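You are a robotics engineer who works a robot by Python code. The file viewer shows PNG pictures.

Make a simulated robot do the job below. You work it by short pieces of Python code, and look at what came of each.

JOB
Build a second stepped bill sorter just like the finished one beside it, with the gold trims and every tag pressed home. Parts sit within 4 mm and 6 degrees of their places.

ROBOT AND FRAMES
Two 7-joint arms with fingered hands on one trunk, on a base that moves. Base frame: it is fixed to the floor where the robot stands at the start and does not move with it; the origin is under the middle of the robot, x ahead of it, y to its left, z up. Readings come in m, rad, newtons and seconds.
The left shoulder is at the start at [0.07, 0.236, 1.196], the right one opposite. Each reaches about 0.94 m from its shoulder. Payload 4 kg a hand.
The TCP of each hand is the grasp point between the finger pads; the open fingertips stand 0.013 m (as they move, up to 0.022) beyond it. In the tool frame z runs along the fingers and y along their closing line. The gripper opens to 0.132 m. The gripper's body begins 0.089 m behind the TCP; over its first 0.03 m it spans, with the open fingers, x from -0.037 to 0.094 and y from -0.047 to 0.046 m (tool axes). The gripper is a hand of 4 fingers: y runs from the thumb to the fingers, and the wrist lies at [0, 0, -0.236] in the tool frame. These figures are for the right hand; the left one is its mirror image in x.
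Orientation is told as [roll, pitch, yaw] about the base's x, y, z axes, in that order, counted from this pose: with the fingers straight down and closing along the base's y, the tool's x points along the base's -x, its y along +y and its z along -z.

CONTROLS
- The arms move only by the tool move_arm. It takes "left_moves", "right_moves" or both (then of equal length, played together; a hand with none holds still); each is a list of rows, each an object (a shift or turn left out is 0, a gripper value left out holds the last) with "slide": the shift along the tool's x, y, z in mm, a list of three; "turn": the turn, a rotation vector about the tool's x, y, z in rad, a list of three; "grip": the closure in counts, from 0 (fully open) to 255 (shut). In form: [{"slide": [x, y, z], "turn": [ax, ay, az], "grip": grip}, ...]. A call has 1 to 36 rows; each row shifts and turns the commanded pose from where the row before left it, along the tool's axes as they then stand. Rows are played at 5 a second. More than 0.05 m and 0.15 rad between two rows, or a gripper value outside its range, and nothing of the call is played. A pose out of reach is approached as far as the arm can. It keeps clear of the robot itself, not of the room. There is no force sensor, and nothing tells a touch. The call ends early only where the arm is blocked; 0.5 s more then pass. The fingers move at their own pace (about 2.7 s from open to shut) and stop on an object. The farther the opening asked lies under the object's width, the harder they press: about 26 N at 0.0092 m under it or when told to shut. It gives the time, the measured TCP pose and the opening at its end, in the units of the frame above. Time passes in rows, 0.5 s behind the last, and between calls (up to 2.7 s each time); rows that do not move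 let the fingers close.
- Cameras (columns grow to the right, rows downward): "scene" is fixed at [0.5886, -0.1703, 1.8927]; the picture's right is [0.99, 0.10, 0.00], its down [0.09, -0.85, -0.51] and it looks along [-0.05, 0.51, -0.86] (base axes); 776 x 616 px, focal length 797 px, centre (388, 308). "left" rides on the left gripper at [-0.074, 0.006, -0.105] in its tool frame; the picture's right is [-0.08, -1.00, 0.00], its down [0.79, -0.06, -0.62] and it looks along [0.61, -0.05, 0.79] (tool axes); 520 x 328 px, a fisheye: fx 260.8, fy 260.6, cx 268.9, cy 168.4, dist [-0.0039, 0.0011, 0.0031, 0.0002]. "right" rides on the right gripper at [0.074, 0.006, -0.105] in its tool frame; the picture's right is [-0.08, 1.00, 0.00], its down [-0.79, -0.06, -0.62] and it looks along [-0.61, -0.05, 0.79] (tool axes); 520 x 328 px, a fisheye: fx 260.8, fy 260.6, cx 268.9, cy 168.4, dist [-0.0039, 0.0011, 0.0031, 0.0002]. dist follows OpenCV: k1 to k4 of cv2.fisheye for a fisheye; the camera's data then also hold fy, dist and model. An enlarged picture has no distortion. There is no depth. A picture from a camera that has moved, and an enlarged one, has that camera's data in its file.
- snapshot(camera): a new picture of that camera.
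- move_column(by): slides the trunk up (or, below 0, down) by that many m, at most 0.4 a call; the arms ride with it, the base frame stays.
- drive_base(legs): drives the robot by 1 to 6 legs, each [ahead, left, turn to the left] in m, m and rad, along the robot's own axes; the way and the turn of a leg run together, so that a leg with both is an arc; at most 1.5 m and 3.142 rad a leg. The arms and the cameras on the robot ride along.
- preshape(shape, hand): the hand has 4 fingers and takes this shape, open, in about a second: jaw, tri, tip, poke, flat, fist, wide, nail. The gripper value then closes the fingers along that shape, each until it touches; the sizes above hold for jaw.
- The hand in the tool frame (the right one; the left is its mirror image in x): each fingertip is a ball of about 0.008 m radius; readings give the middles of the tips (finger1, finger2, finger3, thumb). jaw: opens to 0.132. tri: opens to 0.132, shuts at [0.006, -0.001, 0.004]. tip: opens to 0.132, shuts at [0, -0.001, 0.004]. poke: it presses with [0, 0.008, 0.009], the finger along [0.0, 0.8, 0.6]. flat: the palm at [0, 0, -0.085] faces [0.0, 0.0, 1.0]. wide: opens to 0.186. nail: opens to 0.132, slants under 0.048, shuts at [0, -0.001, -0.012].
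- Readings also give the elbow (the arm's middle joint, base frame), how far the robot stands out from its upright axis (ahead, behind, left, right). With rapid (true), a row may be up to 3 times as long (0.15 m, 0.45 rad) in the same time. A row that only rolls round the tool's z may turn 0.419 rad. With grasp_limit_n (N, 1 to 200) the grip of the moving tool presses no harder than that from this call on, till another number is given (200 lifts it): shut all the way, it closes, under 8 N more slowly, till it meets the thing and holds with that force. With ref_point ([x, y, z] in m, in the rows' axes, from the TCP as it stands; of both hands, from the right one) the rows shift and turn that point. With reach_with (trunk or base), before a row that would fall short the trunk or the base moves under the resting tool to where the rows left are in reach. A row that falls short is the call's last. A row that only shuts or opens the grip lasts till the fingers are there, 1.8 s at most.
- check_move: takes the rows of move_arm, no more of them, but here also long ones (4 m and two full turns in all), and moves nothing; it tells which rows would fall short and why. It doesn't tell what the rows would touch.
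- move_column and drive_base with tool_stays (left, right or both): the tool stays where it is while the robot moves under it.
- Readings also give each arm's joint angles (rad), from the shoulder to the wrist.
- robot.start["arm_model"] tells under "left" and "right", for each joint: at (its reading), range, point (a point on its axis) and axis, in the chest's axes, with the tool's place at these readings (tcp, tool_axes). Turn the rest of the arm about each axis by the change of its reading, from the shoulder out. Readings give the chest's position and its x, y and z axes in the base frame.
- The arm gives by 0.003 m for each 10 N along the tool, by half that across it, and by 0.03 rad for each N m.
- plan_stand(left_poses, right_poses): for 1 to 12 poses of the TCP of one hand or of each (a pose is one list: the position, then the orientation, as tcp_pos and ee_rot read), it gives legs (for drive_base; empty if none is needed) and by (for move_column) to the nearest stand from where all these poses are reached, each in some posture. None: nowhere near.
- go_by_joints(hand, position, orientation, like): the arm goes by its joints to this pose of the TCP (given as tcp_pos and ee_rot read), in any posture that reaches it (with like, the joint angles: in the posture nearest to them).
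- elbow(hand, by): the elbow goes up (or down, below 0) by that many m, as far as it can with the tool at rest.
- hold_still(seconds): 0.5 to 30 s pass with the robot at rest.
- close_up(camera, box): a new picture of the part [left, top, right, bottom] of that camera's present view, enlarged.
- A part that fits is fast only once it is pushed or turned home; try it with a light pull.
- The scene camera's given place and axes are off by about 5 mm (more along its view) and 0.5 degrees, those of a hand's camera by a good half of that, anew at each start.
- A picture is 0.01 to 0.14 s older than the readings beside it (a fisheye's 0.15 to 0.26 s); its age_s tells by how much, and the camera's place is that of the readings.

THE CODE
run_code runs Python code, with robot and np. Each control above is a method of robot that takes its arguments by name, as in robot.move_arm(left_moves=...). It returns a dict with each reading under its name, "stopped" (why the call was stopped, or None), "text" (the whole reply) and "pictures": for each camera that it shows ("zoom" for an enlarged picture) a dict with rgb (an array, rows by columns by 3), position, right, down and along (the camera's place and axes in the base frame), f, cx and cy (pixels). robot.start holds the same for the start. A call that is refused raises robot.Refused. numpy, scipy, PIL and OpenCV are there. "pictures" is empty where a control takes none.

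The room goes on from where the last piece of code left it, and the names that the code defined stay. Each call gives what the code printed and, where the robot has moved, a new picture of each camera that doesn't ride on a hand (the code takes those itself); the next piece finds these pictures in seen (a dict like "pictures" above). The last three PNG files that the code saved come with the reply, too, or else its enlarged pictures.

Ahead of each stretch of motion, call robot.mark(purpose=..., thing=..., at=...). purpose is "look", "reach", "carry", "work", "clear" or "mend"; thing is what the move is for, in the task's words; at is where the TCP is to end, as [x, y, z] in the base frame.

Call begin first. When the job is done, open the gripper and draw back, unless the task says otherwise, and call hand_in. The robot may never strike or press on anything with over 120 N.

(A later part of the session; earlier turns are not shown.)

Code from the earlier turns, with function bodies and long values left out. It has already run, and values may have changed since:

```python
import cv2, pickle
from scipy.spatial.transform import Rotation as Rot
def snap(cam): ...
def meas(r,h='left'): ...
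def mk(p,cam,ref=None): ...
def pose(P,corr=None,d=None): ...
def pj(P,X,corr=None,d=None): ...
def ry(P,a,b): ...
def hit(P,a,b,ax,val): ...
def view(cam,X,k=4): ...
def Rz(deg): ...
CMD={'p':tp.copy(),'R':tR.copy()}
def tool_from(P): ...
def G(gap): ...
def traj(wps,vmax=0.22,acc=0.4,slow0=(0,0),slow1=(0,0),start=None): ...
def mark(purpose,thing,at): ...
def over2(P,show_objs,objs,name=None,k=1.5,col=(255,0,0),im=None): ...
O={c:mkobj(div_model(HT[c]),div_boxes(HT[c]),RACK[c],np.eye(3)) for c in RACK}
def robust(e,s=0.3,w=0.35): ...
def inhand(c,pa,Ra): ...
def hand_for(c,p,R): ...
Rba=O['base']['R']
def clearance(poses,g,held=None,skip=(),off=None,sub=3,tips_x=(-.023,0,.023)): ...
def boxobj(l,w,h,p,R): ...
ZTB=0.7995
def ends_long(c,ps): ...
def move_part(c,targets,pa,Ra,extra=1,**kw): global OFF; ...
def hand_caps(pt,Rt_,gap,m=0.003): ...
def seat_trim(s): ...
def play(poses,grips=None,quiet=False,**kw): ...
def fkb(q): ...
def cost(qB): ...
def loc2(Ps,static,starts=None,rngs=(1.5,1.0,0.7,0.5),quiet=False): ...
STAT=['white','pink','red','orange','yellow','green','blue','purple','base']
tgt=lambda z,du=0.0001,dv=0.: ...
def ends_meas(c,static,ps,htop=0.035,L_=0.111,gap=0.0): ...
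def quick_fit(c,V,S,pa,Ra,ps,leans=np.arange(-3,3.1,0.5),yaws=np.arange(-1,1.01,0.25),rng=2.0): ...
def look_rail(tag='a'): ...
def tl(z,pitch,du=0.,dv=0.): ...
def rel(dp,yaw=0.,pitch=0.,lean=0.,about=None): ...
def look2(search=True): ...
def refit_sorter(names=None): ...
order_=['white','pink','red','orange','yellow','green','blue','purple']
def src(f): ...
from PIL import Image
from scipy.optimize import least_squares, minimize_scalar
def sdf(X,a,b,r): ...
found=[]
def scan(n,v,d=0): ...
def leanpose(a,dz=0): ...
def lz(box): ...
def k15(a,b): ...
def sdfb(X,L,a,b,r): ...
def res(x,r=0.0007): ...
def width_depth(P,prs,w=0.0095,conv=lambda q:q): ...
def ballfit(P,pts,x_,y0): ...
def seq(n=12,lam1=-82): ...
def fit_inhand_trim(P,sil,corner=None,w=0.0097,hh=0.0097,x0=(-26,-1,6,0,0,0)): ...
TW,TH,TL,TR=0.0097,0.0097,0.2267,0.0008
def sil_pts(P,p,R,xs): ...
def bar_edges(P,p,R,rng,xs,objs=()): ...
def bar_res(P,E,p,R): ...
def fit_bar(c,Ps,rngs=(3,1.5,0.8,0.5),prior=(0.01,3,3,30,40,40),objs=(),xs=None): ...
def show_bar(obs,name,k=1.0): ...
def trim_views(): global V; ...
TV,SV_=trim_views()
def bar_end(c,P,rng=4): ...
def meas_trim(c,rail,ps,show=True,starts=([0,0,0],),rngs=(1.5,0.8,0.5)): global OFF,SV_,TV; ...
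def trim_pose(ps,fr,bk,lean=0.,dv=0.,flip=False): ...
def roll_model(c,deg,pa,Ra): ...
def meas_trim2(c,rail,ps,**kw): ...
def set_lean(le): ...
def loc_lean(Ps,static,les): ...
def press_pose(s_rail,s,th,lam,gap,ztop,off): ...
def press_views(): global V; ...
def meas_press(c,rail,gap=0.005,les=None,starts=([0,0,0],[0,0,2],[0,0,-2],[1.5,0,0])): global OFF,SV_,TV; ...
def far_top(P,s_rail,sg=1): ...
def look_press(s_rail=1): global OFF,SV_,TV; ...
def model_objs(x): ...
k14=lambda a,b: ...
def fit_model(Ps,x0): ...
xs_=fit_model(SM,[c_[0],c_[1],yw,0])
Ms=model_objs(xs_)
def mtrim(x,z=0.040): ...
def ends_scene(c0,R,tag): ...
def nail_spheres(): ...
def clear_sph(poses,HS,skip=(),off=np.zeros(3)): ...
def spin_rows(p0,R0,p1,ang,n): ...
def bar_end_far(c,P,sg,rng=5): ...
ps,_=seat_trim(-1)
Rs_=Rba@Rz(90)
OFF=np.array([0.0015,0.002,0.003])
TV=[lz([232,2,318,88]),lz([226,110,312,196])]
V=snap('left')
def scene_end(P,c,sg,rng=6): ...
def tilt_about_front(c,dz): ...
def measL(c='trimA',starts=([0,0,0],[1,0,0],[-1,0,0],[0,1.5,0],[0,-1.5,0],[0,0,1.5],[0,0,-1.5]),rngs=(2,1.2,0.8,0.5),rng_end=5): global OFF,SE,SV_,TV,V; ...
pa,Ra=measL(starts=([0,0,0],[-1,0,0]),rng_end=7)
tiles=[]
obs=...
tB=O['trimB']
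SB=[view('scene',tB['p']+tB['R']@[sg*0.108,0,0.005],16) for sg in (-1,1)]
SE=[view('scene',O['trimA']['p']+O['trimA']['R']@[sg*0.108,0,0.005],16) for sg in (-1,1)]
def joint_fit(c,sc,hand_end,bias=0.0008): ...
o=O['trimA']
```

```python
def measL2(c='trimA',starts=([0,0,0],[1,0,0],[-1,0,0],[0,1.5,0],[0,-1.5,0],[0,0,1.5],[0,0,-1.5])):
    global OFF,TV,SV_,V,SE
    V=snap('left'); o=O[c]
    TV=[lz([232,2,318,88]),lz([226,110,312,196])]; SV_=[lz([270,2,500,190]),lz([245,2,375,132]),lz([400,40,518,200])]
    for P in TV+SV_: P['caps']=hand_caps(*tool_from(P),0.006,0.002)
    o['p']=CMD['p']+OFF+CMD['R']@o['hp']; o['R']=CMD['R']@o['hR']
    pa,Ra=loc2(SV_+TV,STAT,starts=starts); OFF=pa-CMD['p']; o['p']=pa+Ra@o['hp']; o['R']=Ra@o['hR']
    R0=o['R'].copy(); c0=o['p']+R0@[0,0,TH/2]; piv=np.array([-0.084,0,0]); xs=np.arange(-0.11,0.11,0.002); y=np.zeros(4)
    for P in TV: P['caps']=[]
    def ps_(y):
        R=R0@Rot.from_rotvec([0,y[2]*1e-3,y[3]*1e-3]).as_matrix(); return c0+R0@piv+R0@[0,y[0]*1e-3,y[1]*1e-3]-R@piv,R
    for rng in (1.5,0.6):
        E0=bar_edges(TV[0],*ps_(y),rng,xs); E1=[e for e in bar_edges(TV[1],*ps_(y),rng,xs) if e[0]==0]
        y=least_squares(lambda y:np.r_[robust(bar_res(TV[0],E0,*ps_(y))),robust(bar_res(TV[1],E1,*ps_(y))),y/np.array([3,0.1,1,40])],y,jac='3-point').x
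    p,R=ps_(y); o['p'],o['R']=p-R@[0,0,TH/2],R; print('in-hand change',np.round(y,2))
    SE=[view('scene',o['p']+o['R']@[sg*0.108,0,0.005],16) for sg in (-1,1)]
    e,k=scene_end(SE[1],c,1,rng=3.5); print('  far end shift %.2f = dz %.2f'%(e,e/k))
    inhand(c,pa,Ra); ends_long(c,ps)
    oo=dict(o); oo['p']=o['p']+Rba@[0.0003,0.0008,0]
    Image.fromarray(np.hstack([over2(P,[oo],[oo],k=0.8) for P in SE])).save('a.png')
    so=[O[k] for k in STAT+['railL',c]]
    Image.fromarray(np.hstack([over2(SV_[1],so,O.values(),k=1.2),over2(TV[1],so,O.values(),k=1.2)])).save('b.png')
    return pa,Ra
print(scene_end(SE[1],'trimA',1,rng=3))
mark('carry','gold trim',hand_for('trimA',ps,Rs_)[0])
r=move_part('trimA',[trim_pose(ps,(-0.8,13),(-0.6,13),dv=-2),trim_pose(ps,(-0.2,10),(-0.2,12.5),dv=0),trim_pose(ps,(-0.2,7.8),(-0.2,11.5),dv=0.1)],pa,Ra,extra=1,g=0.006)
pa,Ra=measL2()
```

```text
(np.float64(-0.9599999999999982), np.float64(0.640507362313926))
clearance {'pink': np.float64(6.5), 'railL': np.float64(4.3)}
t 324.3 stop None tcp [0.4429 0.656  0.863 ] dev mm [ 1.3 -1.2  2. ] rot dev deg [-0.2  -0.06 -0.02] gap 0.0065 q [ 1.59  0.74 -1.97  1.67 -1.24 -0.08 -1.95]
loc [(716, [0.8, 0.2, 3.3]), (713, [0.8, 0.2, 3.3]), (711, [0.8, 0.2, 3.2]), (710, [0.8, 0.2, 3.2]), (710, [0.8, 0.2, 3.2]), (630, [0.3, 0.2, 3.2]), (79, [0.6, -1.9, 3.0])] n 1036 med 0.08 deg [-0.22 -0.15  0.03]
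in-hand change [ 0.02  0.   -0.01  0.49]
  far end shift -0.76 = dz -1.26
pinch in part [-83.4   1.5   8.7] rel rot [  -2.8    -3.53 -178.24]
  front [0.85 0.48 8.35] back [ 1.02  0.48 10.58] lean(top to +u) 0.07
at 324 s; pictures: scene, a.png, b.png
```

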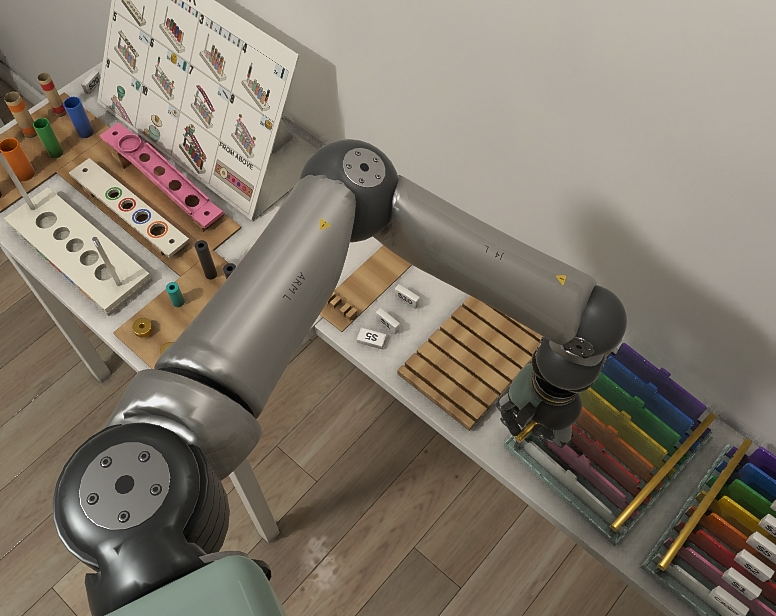

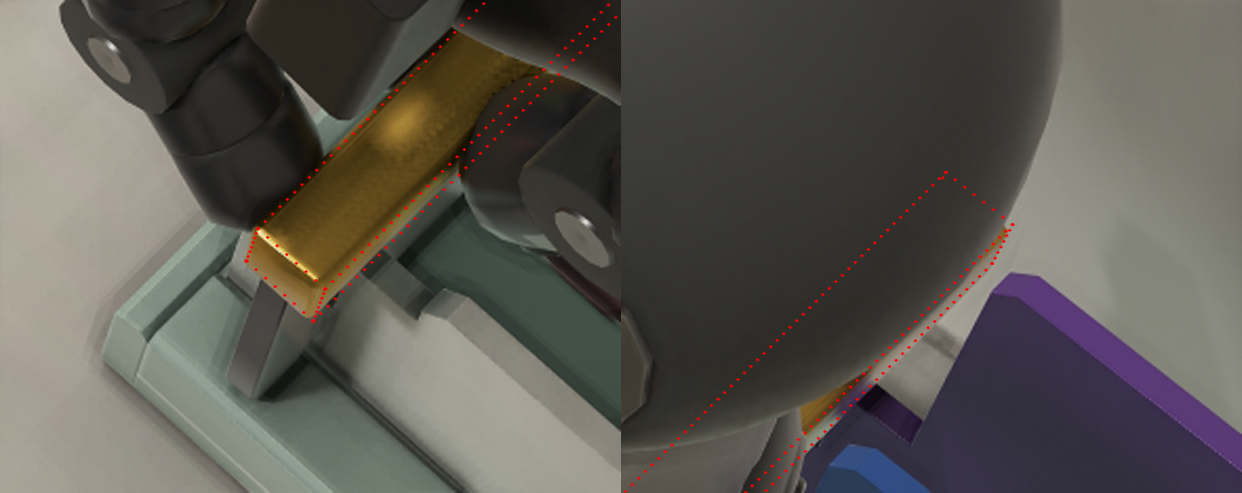

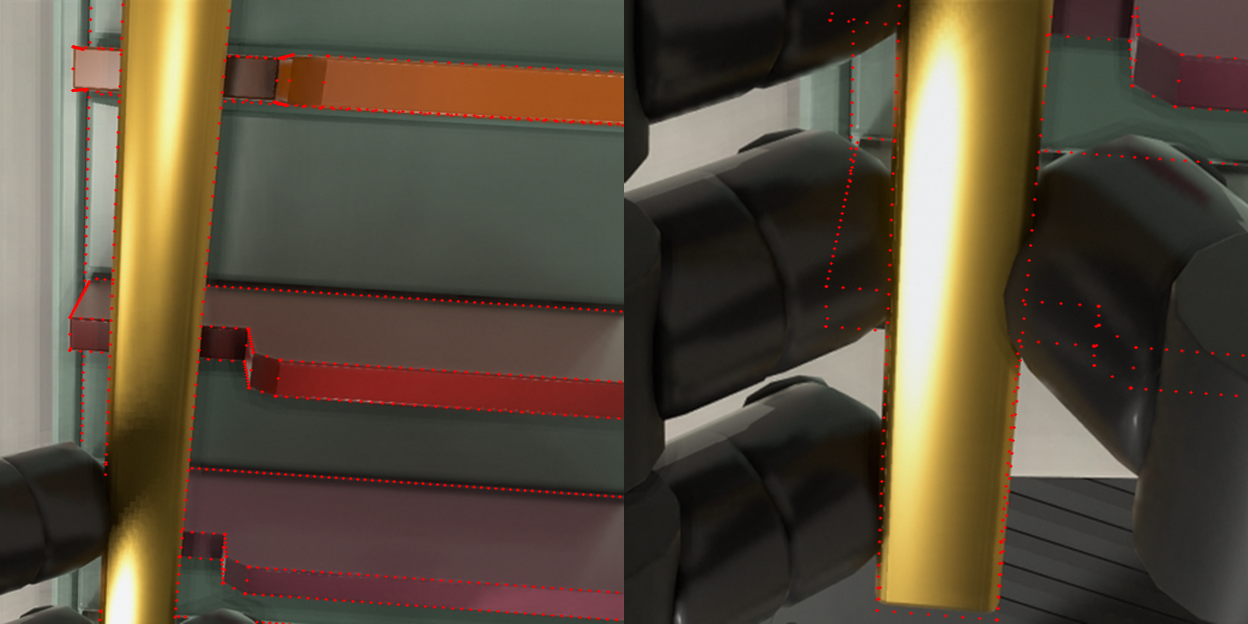

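```python
r=move_part('trimA',[trim_pose(ps,(-0.5,7.8),(-0.5,11.5),dv=0.2),trim_pose(ps,(-0.6,6.6),(-0.6,11),dv=0.2)],pa,Ra,extra=1,g=0.006)
pa,Ra=measL2()
```

```text
clearance {'pink': np.float64(5.8), 'railL': np.float64(3.2)}
t 325.0 stop None tcp [0.4392 0.6578 0.8618] dev mm [-0.9  1.   2.4] rot dev deg [-0.26 -0.07 -0.01] gap 0.0065 q [ 1.59  0.75 -1.97  1.68 -1.23 -0.09 -1.95]
loc [(691, [0.2, 0.7, 4.0]), (691, [0.2, 0.7, 4.0]), (690, [0.2, 0.7, 4.0]), (690, [0.2, 0.7, 4.0]), (593, [1.5, 0.6, 4.0]), (321, [0.2, 1.3, 5.4]), (184, [1.1, -0.6, 1.7])] n 993 med 0.08 deg [-0.19 -0.13 -0.02]
in-hand change [-0.02  0.   -0.01  1.72]
  far end shift -0.80 = dz -1.36
pinch in part [-83.4   1.5   8.7] rel rot [  -4.12   -3.35 -178.11]
  front [-1.2   0.69  7.3 ] back [-1.38  0.65 11.82] lean(top to +u) 0.04
at 325 s; pictures: scene, a.png, b.png
```

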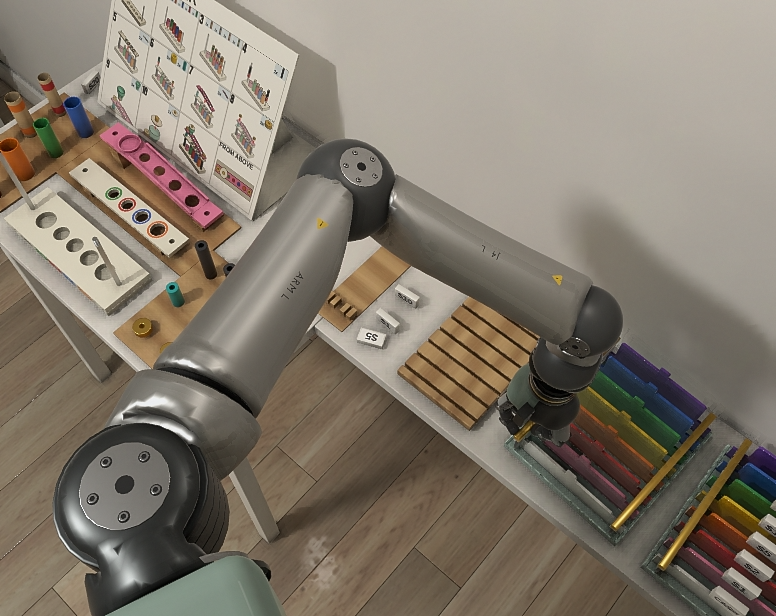

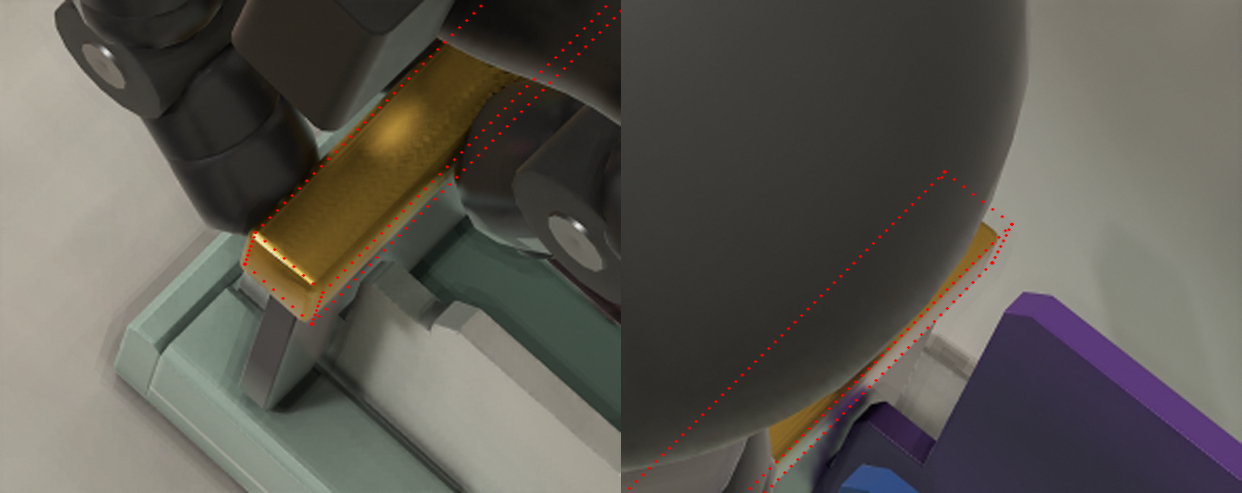

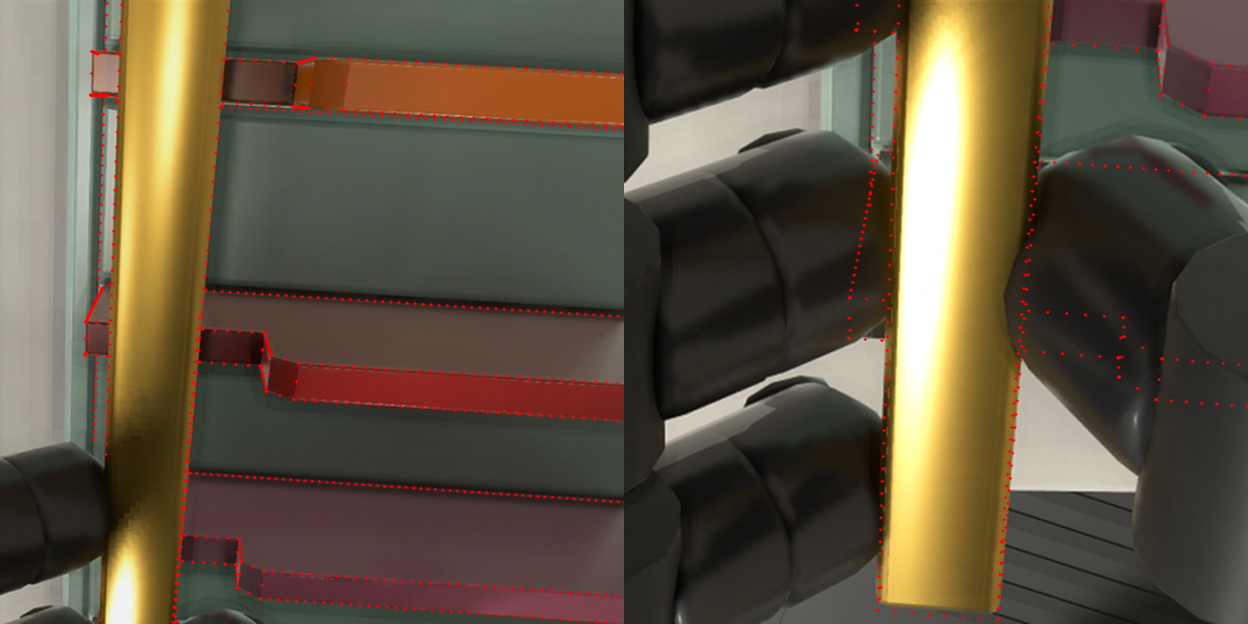

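```python
r=move_part('trimA',[trim_pose(ps,(-0.6,6.9),(-0.6,11.5),dv=0.4),trim_pose(ps,(-0.3,6.2),(-0.3,11),dv=0.3),trim_pose(ps,(-0.3,5.2),(-0.3,10),dv=0.3)],pa,Ra,extra=1,g=0.006)
pa,Ra=measL2()
```

```text
clearance {'pink': np.float64(5.0), 'white': np.float64(8.0), 'railL': np.float64(2.3)}
t 326.3 stop None tcp [0.4427 0.6557 0.8575] dev mm [ 1.7 -0.7  0.2] rot dev deg [ 0.29 -0.05  0.03] gap 0.0065 q [ 1.58  0.75 -1.97  1.69 -1.22 -0.11 -1.94]
loc [(673, [1.1, 0.5, 2.2]), (662, [1.0, 0.5, 2.2]), (662, [1.0, 0.5, 2.2]), (659, [1.1, 0.5, 2.2]), (658, [1.1, 0.5, 2.2]), (652, [1.1, 0.5, 2.3]), (142, [1.2, 1.7, 2.9])] n 960 med 0.09 deg [ 0.14 -0.11  0.01]
in-hand change [-0.01  0.   -0.01  0.43]
  far end shift -2.20 = dz -3.81
pinch in part [-83.4   1.5   8.7] rel rot [  -4.94   -3.3  -178.06]
  front [0.65 0.25 3.33] back [0.45 0.17 9.23] lean(top to +u) 0.05
at 326 s; pictures: scene, a.png, b.png
```

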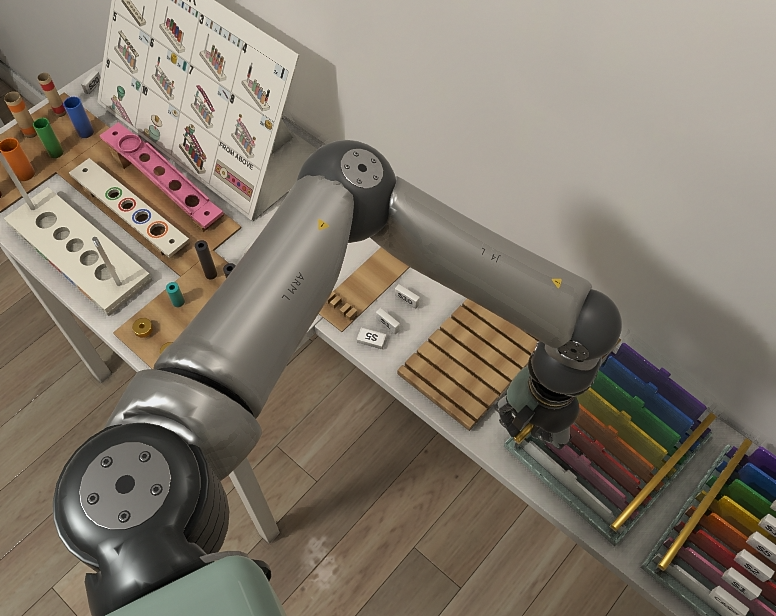

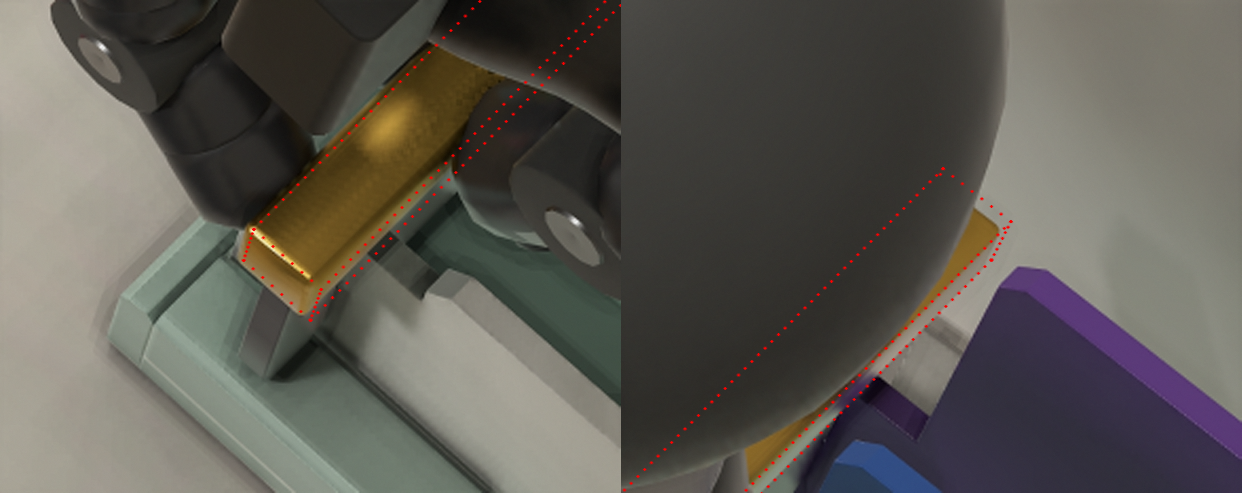

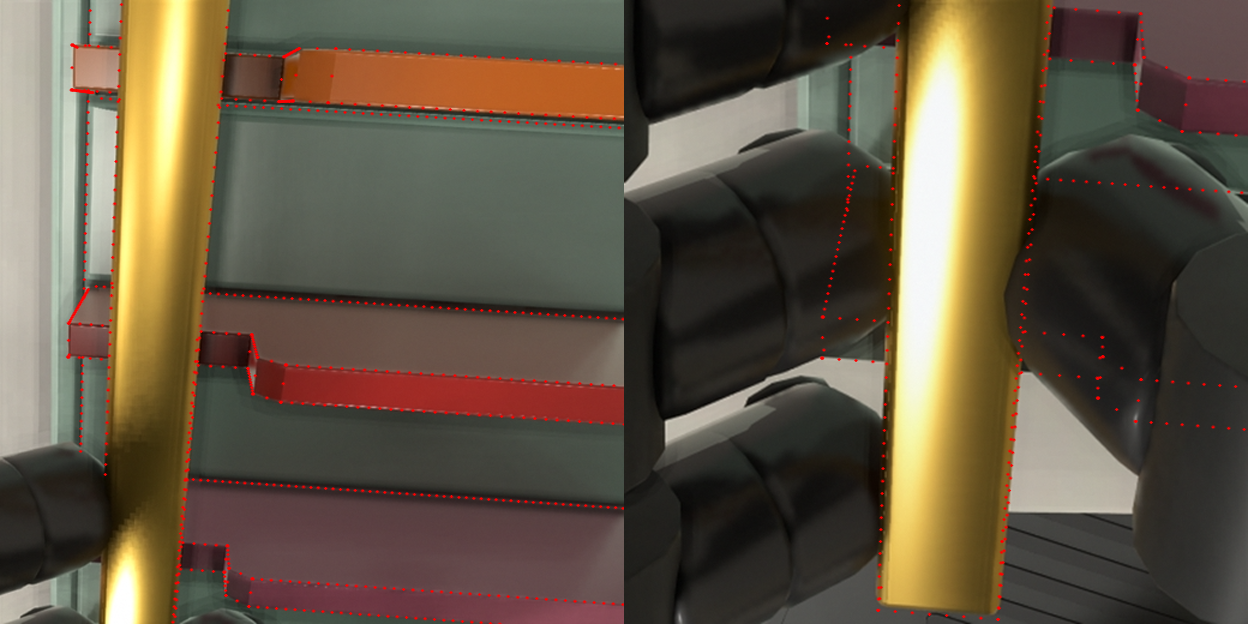

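```python
mark('work','gold trim',hand_for('trimA',ps,Rs_)[0])
r=move_part('trimA',[trim_pose(ps,(0.4,3.2),(0.1,8),dv=0.25),trim_pose(ps,(0.3,3.0),(-0.4,6),dv=0.25),trim_pose(ps,(0.3,2.6),(0.3,4.2),dv=0.25),trim_pose(ps,(0.3,2.0),(0,2.5),dv=0.25)],pa,Ra,extra=1,g=0.006)
pa,Ra=measL2()
```

```text
clearance {'pink': np.float64(3.3), 'white': np.float64(5.7), 'railL': np.float64(0.6)}
t 327.4 stop None tcp [0.443  0.6558 0.8571] dev mm [ 2.4 -1.   1.5] rot dev deg [ 0.02 -0.22 -0.06] gap 0.0065 q [ 1.58  0.74 -1.97  1.65 -1.23 -0.07 -1.96]
loc [(655, [0.5, -0.1, 3.1]), (654, [0.5, -0.1, 3.2]), (653, [0.5, -0.1, 3.2]), (652, [0.6, -0.1, 3.2]), (559, [1.9, -0.2, 3.2]), (219, [0.8, -0.1, 0.7]), (99, [1.8, 3.0, 1.7])] n 939 med 0.08 deg [-0.03 -0.2  -0.04]
in-hand change [-0.04  0.   -0.01 -0.12]
  far end shift 1.96 = dz 3.19
pinch in part [-83.4   1.5   8.7] rel rot [  -1.42   -3.34 -178.17]
  front [-0.11 -0.41  3.03] back [-0.21 -0.4   2.95] lean(top to +u) -0.09
at 327 s; pictures: scene, a.png, b.png
```

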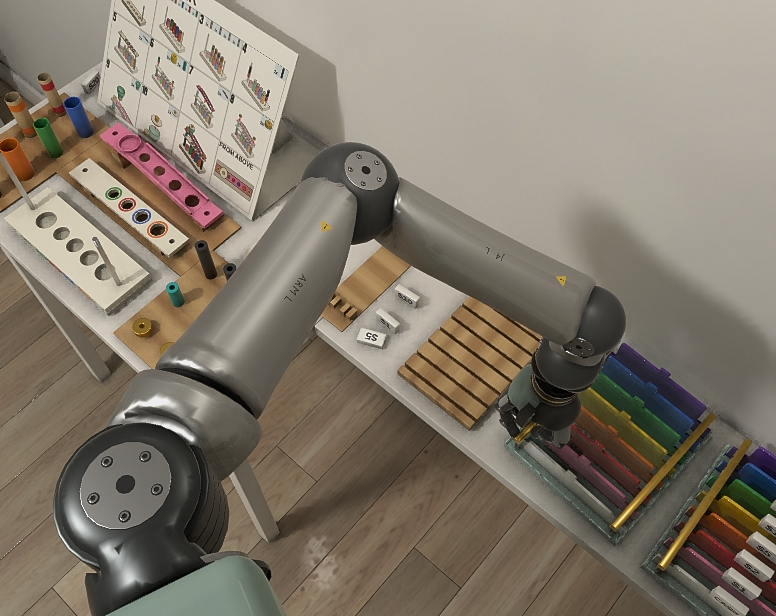

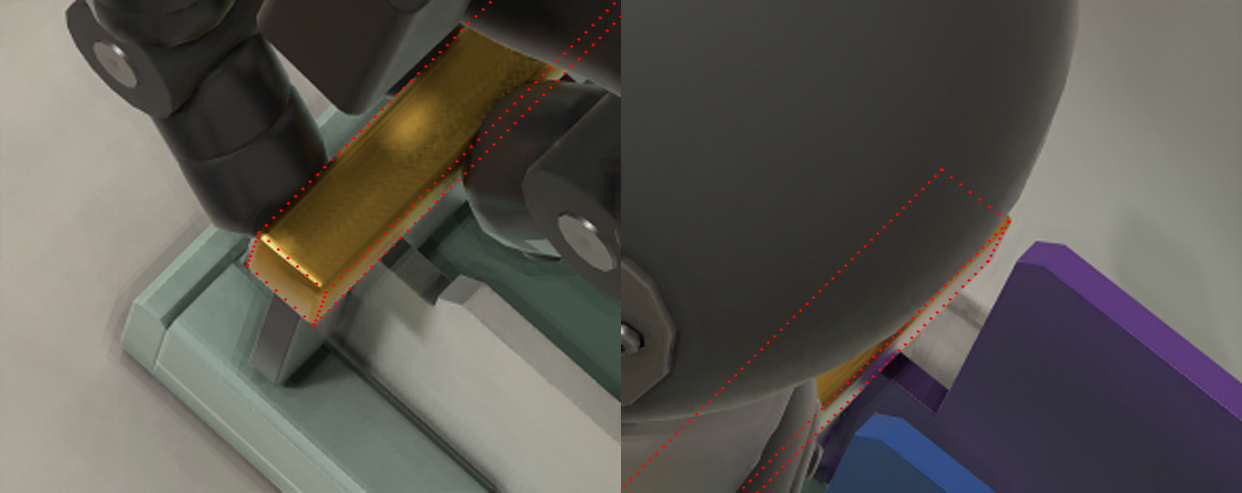

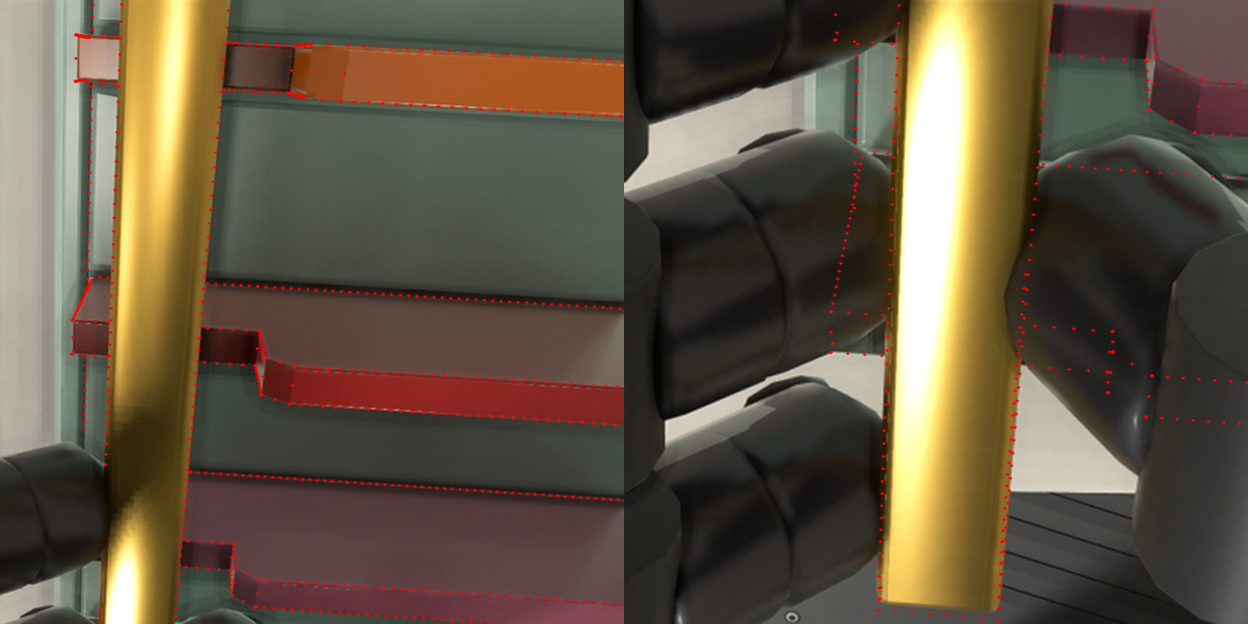

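```python
r=move_part('trimA',[trim_pose(ps,(-0.1,1.8),(-0.1,1.4),dv=0.0),trim_pose(ps,(-0.1,0.6),(-0.1,0.0),dv=0.1)],pa,Ra,extra=1,g=0.006)
pa,Ra=measL2()
Image.fromarray(cv2.resize(SE[1]['rgb'],None,fx=1.4,fy=1.4,interpolation=cv2.INTER_CUBIC)).save('b.png')
```

```text
clearance {'pink': np.float64(3.1), 'white': np.float64(4.8), 'railL': np.float64(-0.4)}
t 328.1 stop None tcp [0.4428 0.6561 0.8563] dev mm [ 2.  -1.2  3.1] rot dev deg [ 0.13 -0.16  0.02] gap 0.0064 q [ 1.58  0.74 -1.97  1.65 -1.23 -0.07 -1.96]
loc [(673, [1.1, -0.1, 4.4]), (673, [1.1, -0.1, 4.4]), (672, [1.1, -0.1, 4.4]), (672, [1.1, -0.1, 4.4]), (670, [1.1, -0.1, 4.3]), (389, [1.0, -0.4, 3.5]), (82, [1.3, 1.4, 2.9])] n 1003 med 0.10 deg [ 0.04 -0.29 -0.03]
in-hand change [-0.19  0.   -0.02  1.08]
  far end shift 0.18 = dz 0.29
pinch in part [-83.4   1.7   8.7] rel rot [  -1.29   -3.38 -178.11]
  front [0.68 0.12 1.84] back [0.4  0.13 1.51] lean(top to +u) -0.06
at 328 s; pictures: scene, a.png, b.png
```

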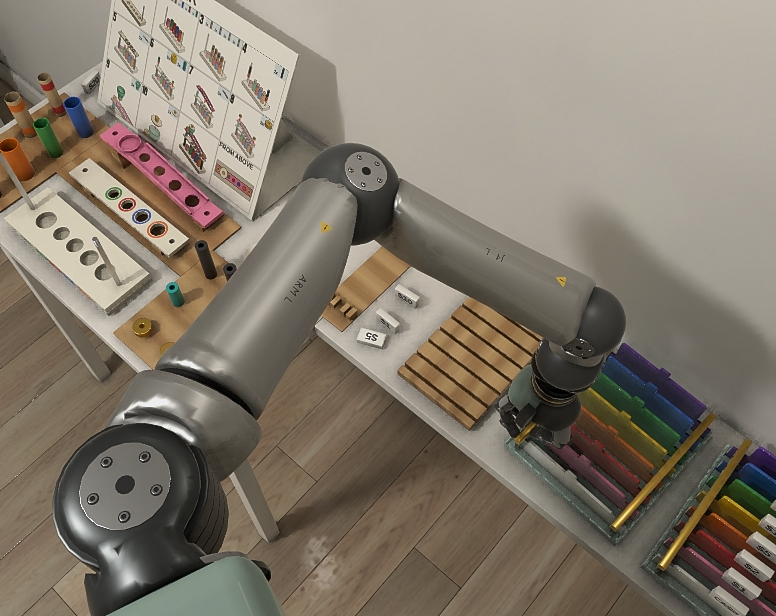

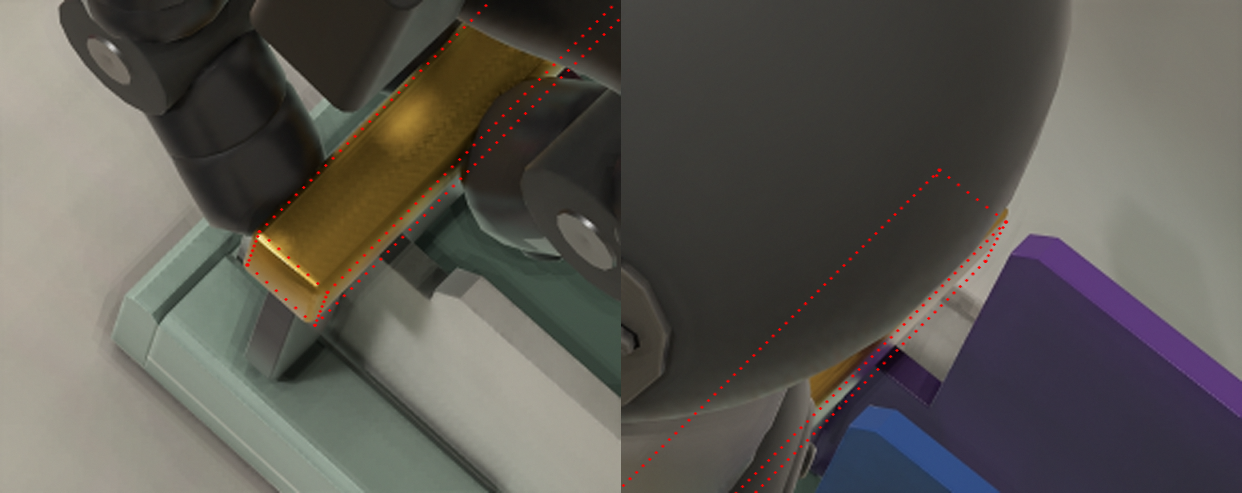

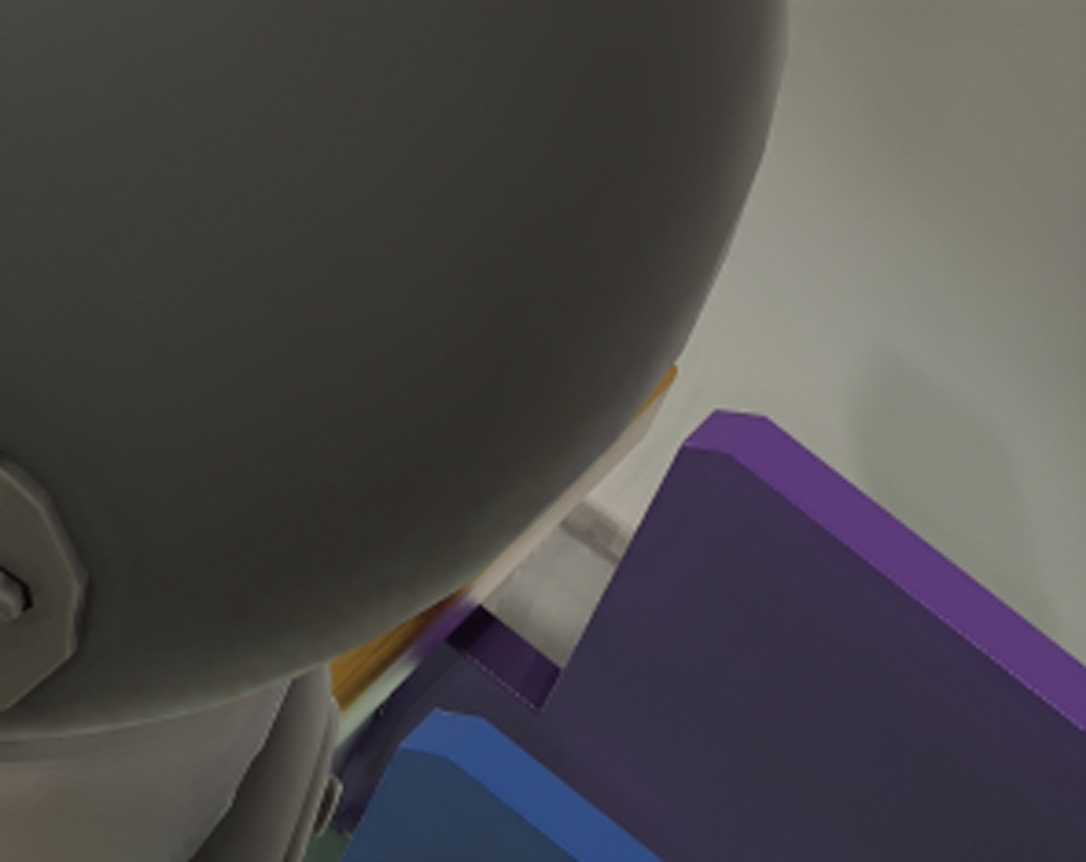

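```python
o=O['trimA']; X=hit(TV[1],(1005-624)/1.2,292/1.2,2,(o['p']+o['R']@[-0.084,0,TH])[2]); print('thumb apex in tool',np.round(Ra.T@(X-pa)*1e3,1))
pc,Rp=press_pose(-1,0.0,85.8,12,0.004,0.8537,(0.0008,0.0003))
p0,R0=CMD['p'].copy(),CMD['R'].copy(); o['p'],o['R']=ps+[0,0,0.002],Rs_
wps=[(np.r_[p0[:2],0.885],None,0.012),(np.r_[pc[:2],0.887],Rp,0.012),(pc+[0,0,0.002],Rp)]
poses,fr=traj(wps,vmax=0.12,acc=0.3,slow1=(0.008,0.03))
gr=[G(0.018) if f<0.3 else G(0.004) for f in fr]; offt=np.array([0.0008,0.0003,0])
print(len(poses),clearance(poses[:3],0.018,off=offt),clearance(poses[3:],0.004,off=offt))
mark('work','gold trim',pc)
r=play([(p0+[0,0,0.002],R0)]*2+poses+[poses[-1]],[G(0.018)]*2+gr+[None])
def look_pressL(starts=([0,0,0],[0,0,2],[0,0,-2],[1.5,0,0],[-1.5,0,0],[0,-1.5,0],[0,1.5,0],[0,3,0])):
    global OFF,TV,SV_
    TV,SV_=press_views()
    for P in TV+SV_: P['caps']=hand_caps(*tool_from(P),0.005,0.002)
    m_=meas(CMD['last'])[0]-CMD['p']; OFF=np.array([m_[0]-0.001,m_[1]+0.001,m_[2]+0.0015])
    pa,Ra=loc2(SV_+TV,STAT,starts=starts); OFF=pa-CMD['p']
    print('near top',far_top(TV[1],-1,-1),'ball',np.round(Rba.T@(pa+Ra@[0,0.0102,0.005]-ps)*1e3,1))
    Image.fromarray(V['rgb']).resize((1040,656),Image.LANCZOS).save('a.png')
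    so=[O[k] for k in STAT]
    Image.fromarray(np.hstack([over2(TV[0],so,O.values(),k=1.2),over2(TV[1],so,O.values(),k=1.2)])).save('b.png')
    return pa,Ra
pa,Ra=look_pressL()
```

```text
thumb apex in tool [-1.4 -5.1  3.2]
9 {'pink': np.float64(3.0), 'white': np.float64(5.6), 'railL': np.float64(5.9), 'trimA': np.float64(1.9)} {'orange': np.float64(5.8), 'yellow': np.float64(3.9), 'railL': np.float64(7.2), 'trimA': np.float64(1.5)}
t 330.7 stop None tcp [0.4583 0.7382 0.8733] dev mm [ 1.3 -1.2  2.6] rot dev deg [-0.02 -0.26 -0.17] gap 0.0047 q [ 1.54  0.78 -1.89  1.34 -1.07  0.19 -2.25]
loc [(588, [-0.6, -0.1, 2.5]), (586, [-0.6, -0.1, 2.5]), (585, [-0.6, -0.1, 2.6]), (441, [3.3, -0.3, 2.6]), (342, [0.5, 0.0, 3.0]), (267, [-0.6, -0.0, 6.2]), (225, [-0.5, 3.7, 6.1]), (186, [0.2, -1.0, 5.7])] n 1012 med 0.13 deg [-0.07 -0.23 -0.05]
near top [52.52 52.48 52.44 52.52] ball [-1.5 -0.5 23.7]
at 331 s; pictures: scene, a.png, b.png
```

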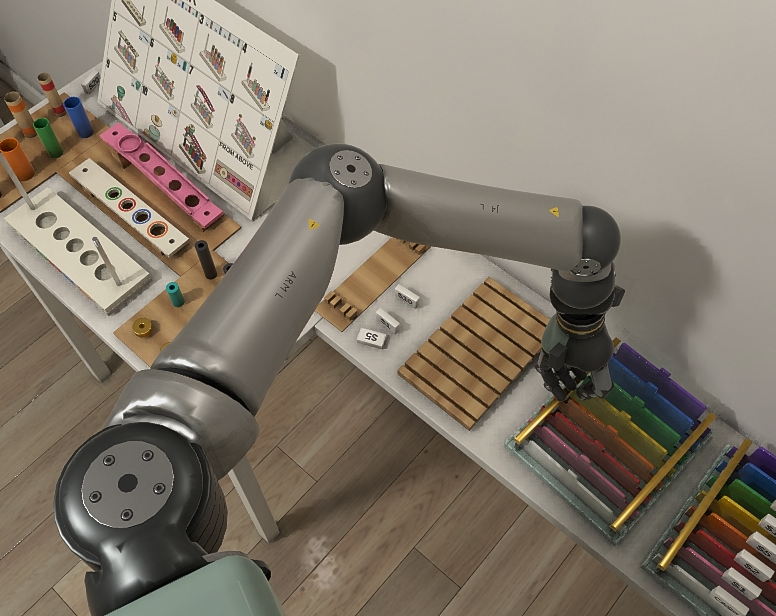

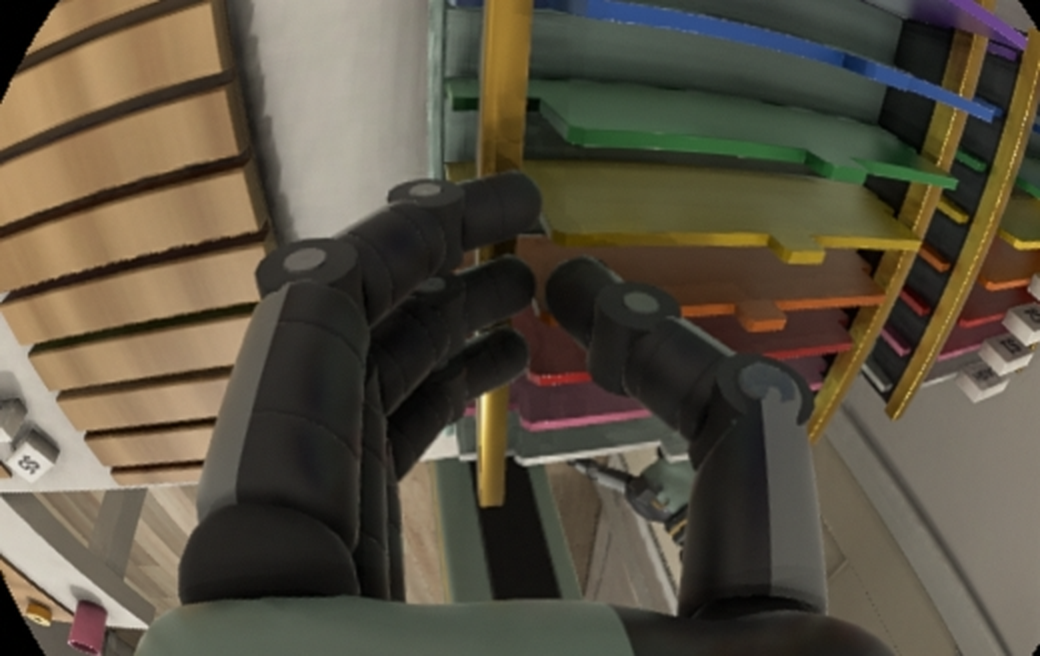

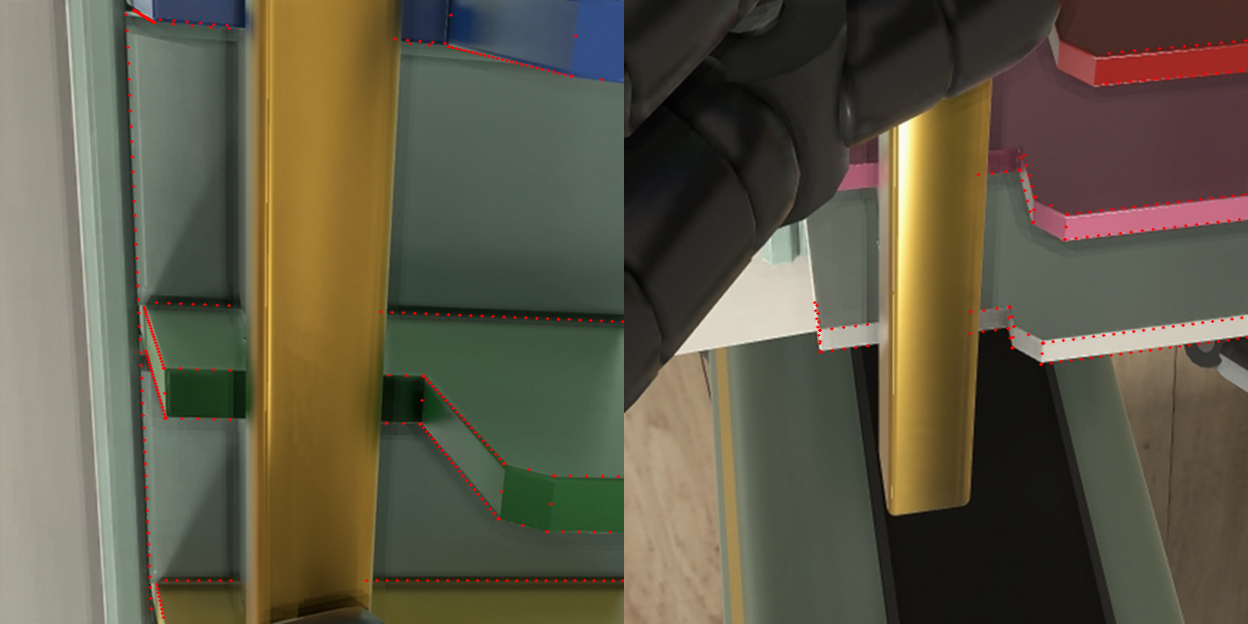

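```python
pz=CMD['p'].copy(); Rp=CMD['R'].copy()
r=play([(pz-[0,0,d*1e-3],Rp) for d in (3,6,9,11.5,13.5,13.5)])
print(r['left_fingertips']); pa,Ra=look_pressL()
```

```text
t 332.3 stop None tcp [0.4583 0.7372 0.8698] dev mm [ 1.3 -2.2 12.6] rot dev deg [ 0.28 -0.17  0.12] gap 0.0042 q [ 1.54  0.77 -1.9   1.32 -1.06  0.19 -2.26]
[[-0.023, 0.008, 0.0037], [-0.0001, 0.009, 0.0035], [0.0227, 0.0071, 0.0045], [-0.0001, -0.0111, 0.003]]
loc [(609, [-1.2, 0.0, 13.7]), (609, [-1.2, 0.0, 13.7]), (606, [-1.2, 0.0, 13.7]), (530, [-0.7, 0.0, 13.7]), (426, [2.5, -0.2, 13.7]), (276, [-0.9, 0.0, 17.3]), (254, [-0.3, -0.9, 12.6]), (116, [0.2, 2.9, 12.6])] n 1036 med 0.14 deg [ 0.18 -0.09  0.08]
near top [51.84 51.76 51.62 51.68] ball [-2.1 -0.4 21.3]
at 332 s; pictures: scene, a.png, b.png
```

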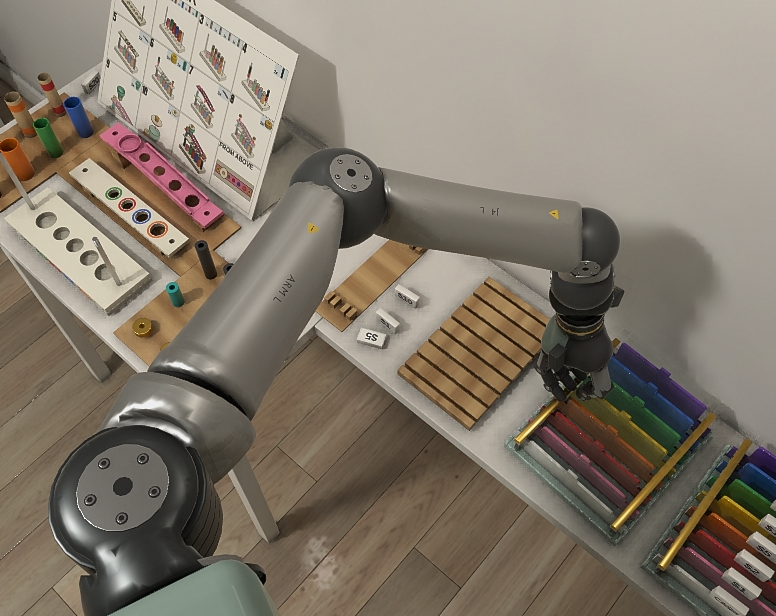

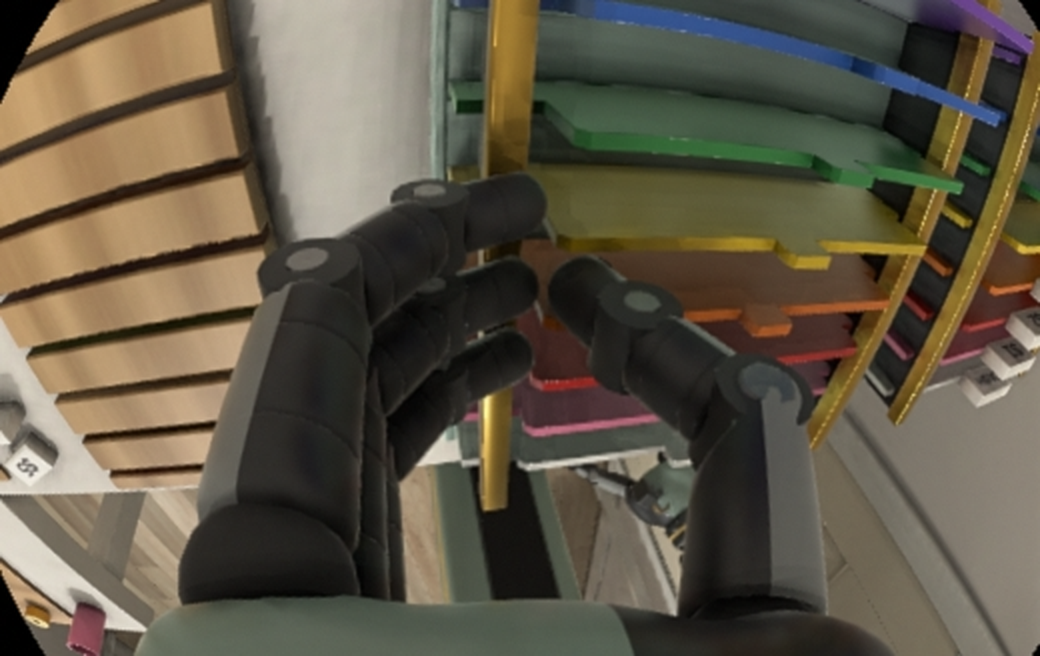

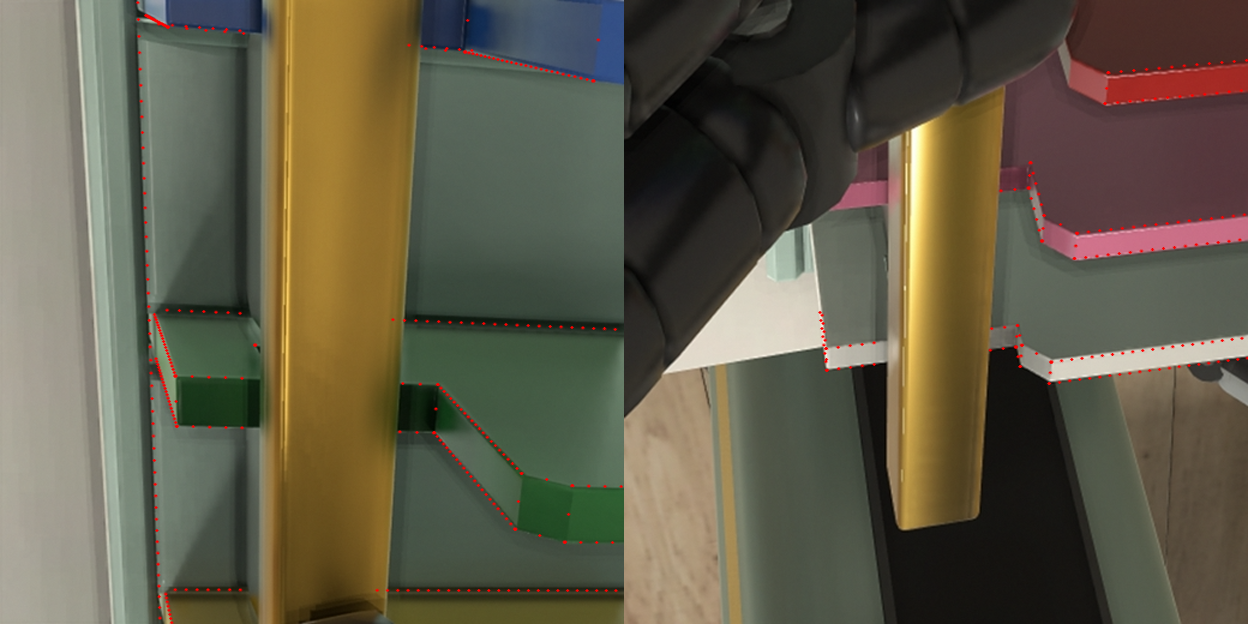

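```python
V=snap('left'); PR_=[lz([395,130,491,226]),lz([440,20,518,130])]
for P in PR_: P['d']=TV[0]['d']
tB=O['trimB']; tB['p']=seat_trim(1)[0]+Rba@[0.0005,0.001,0]; tm=mtrim(xs_); tm['p']=tm['p']+[0,0.0005,0]
for i,P in enumerate(PR_): over2(P,[tB,tm]+[O[k] for k in order_]+list(Ms.values()),[tB,tm]+[O[k] for k in order_]+list(Ms.values()),'ab'[i]+'.png',k=2)
```

```text
at 332 s; pictures: a.png, b.png
```

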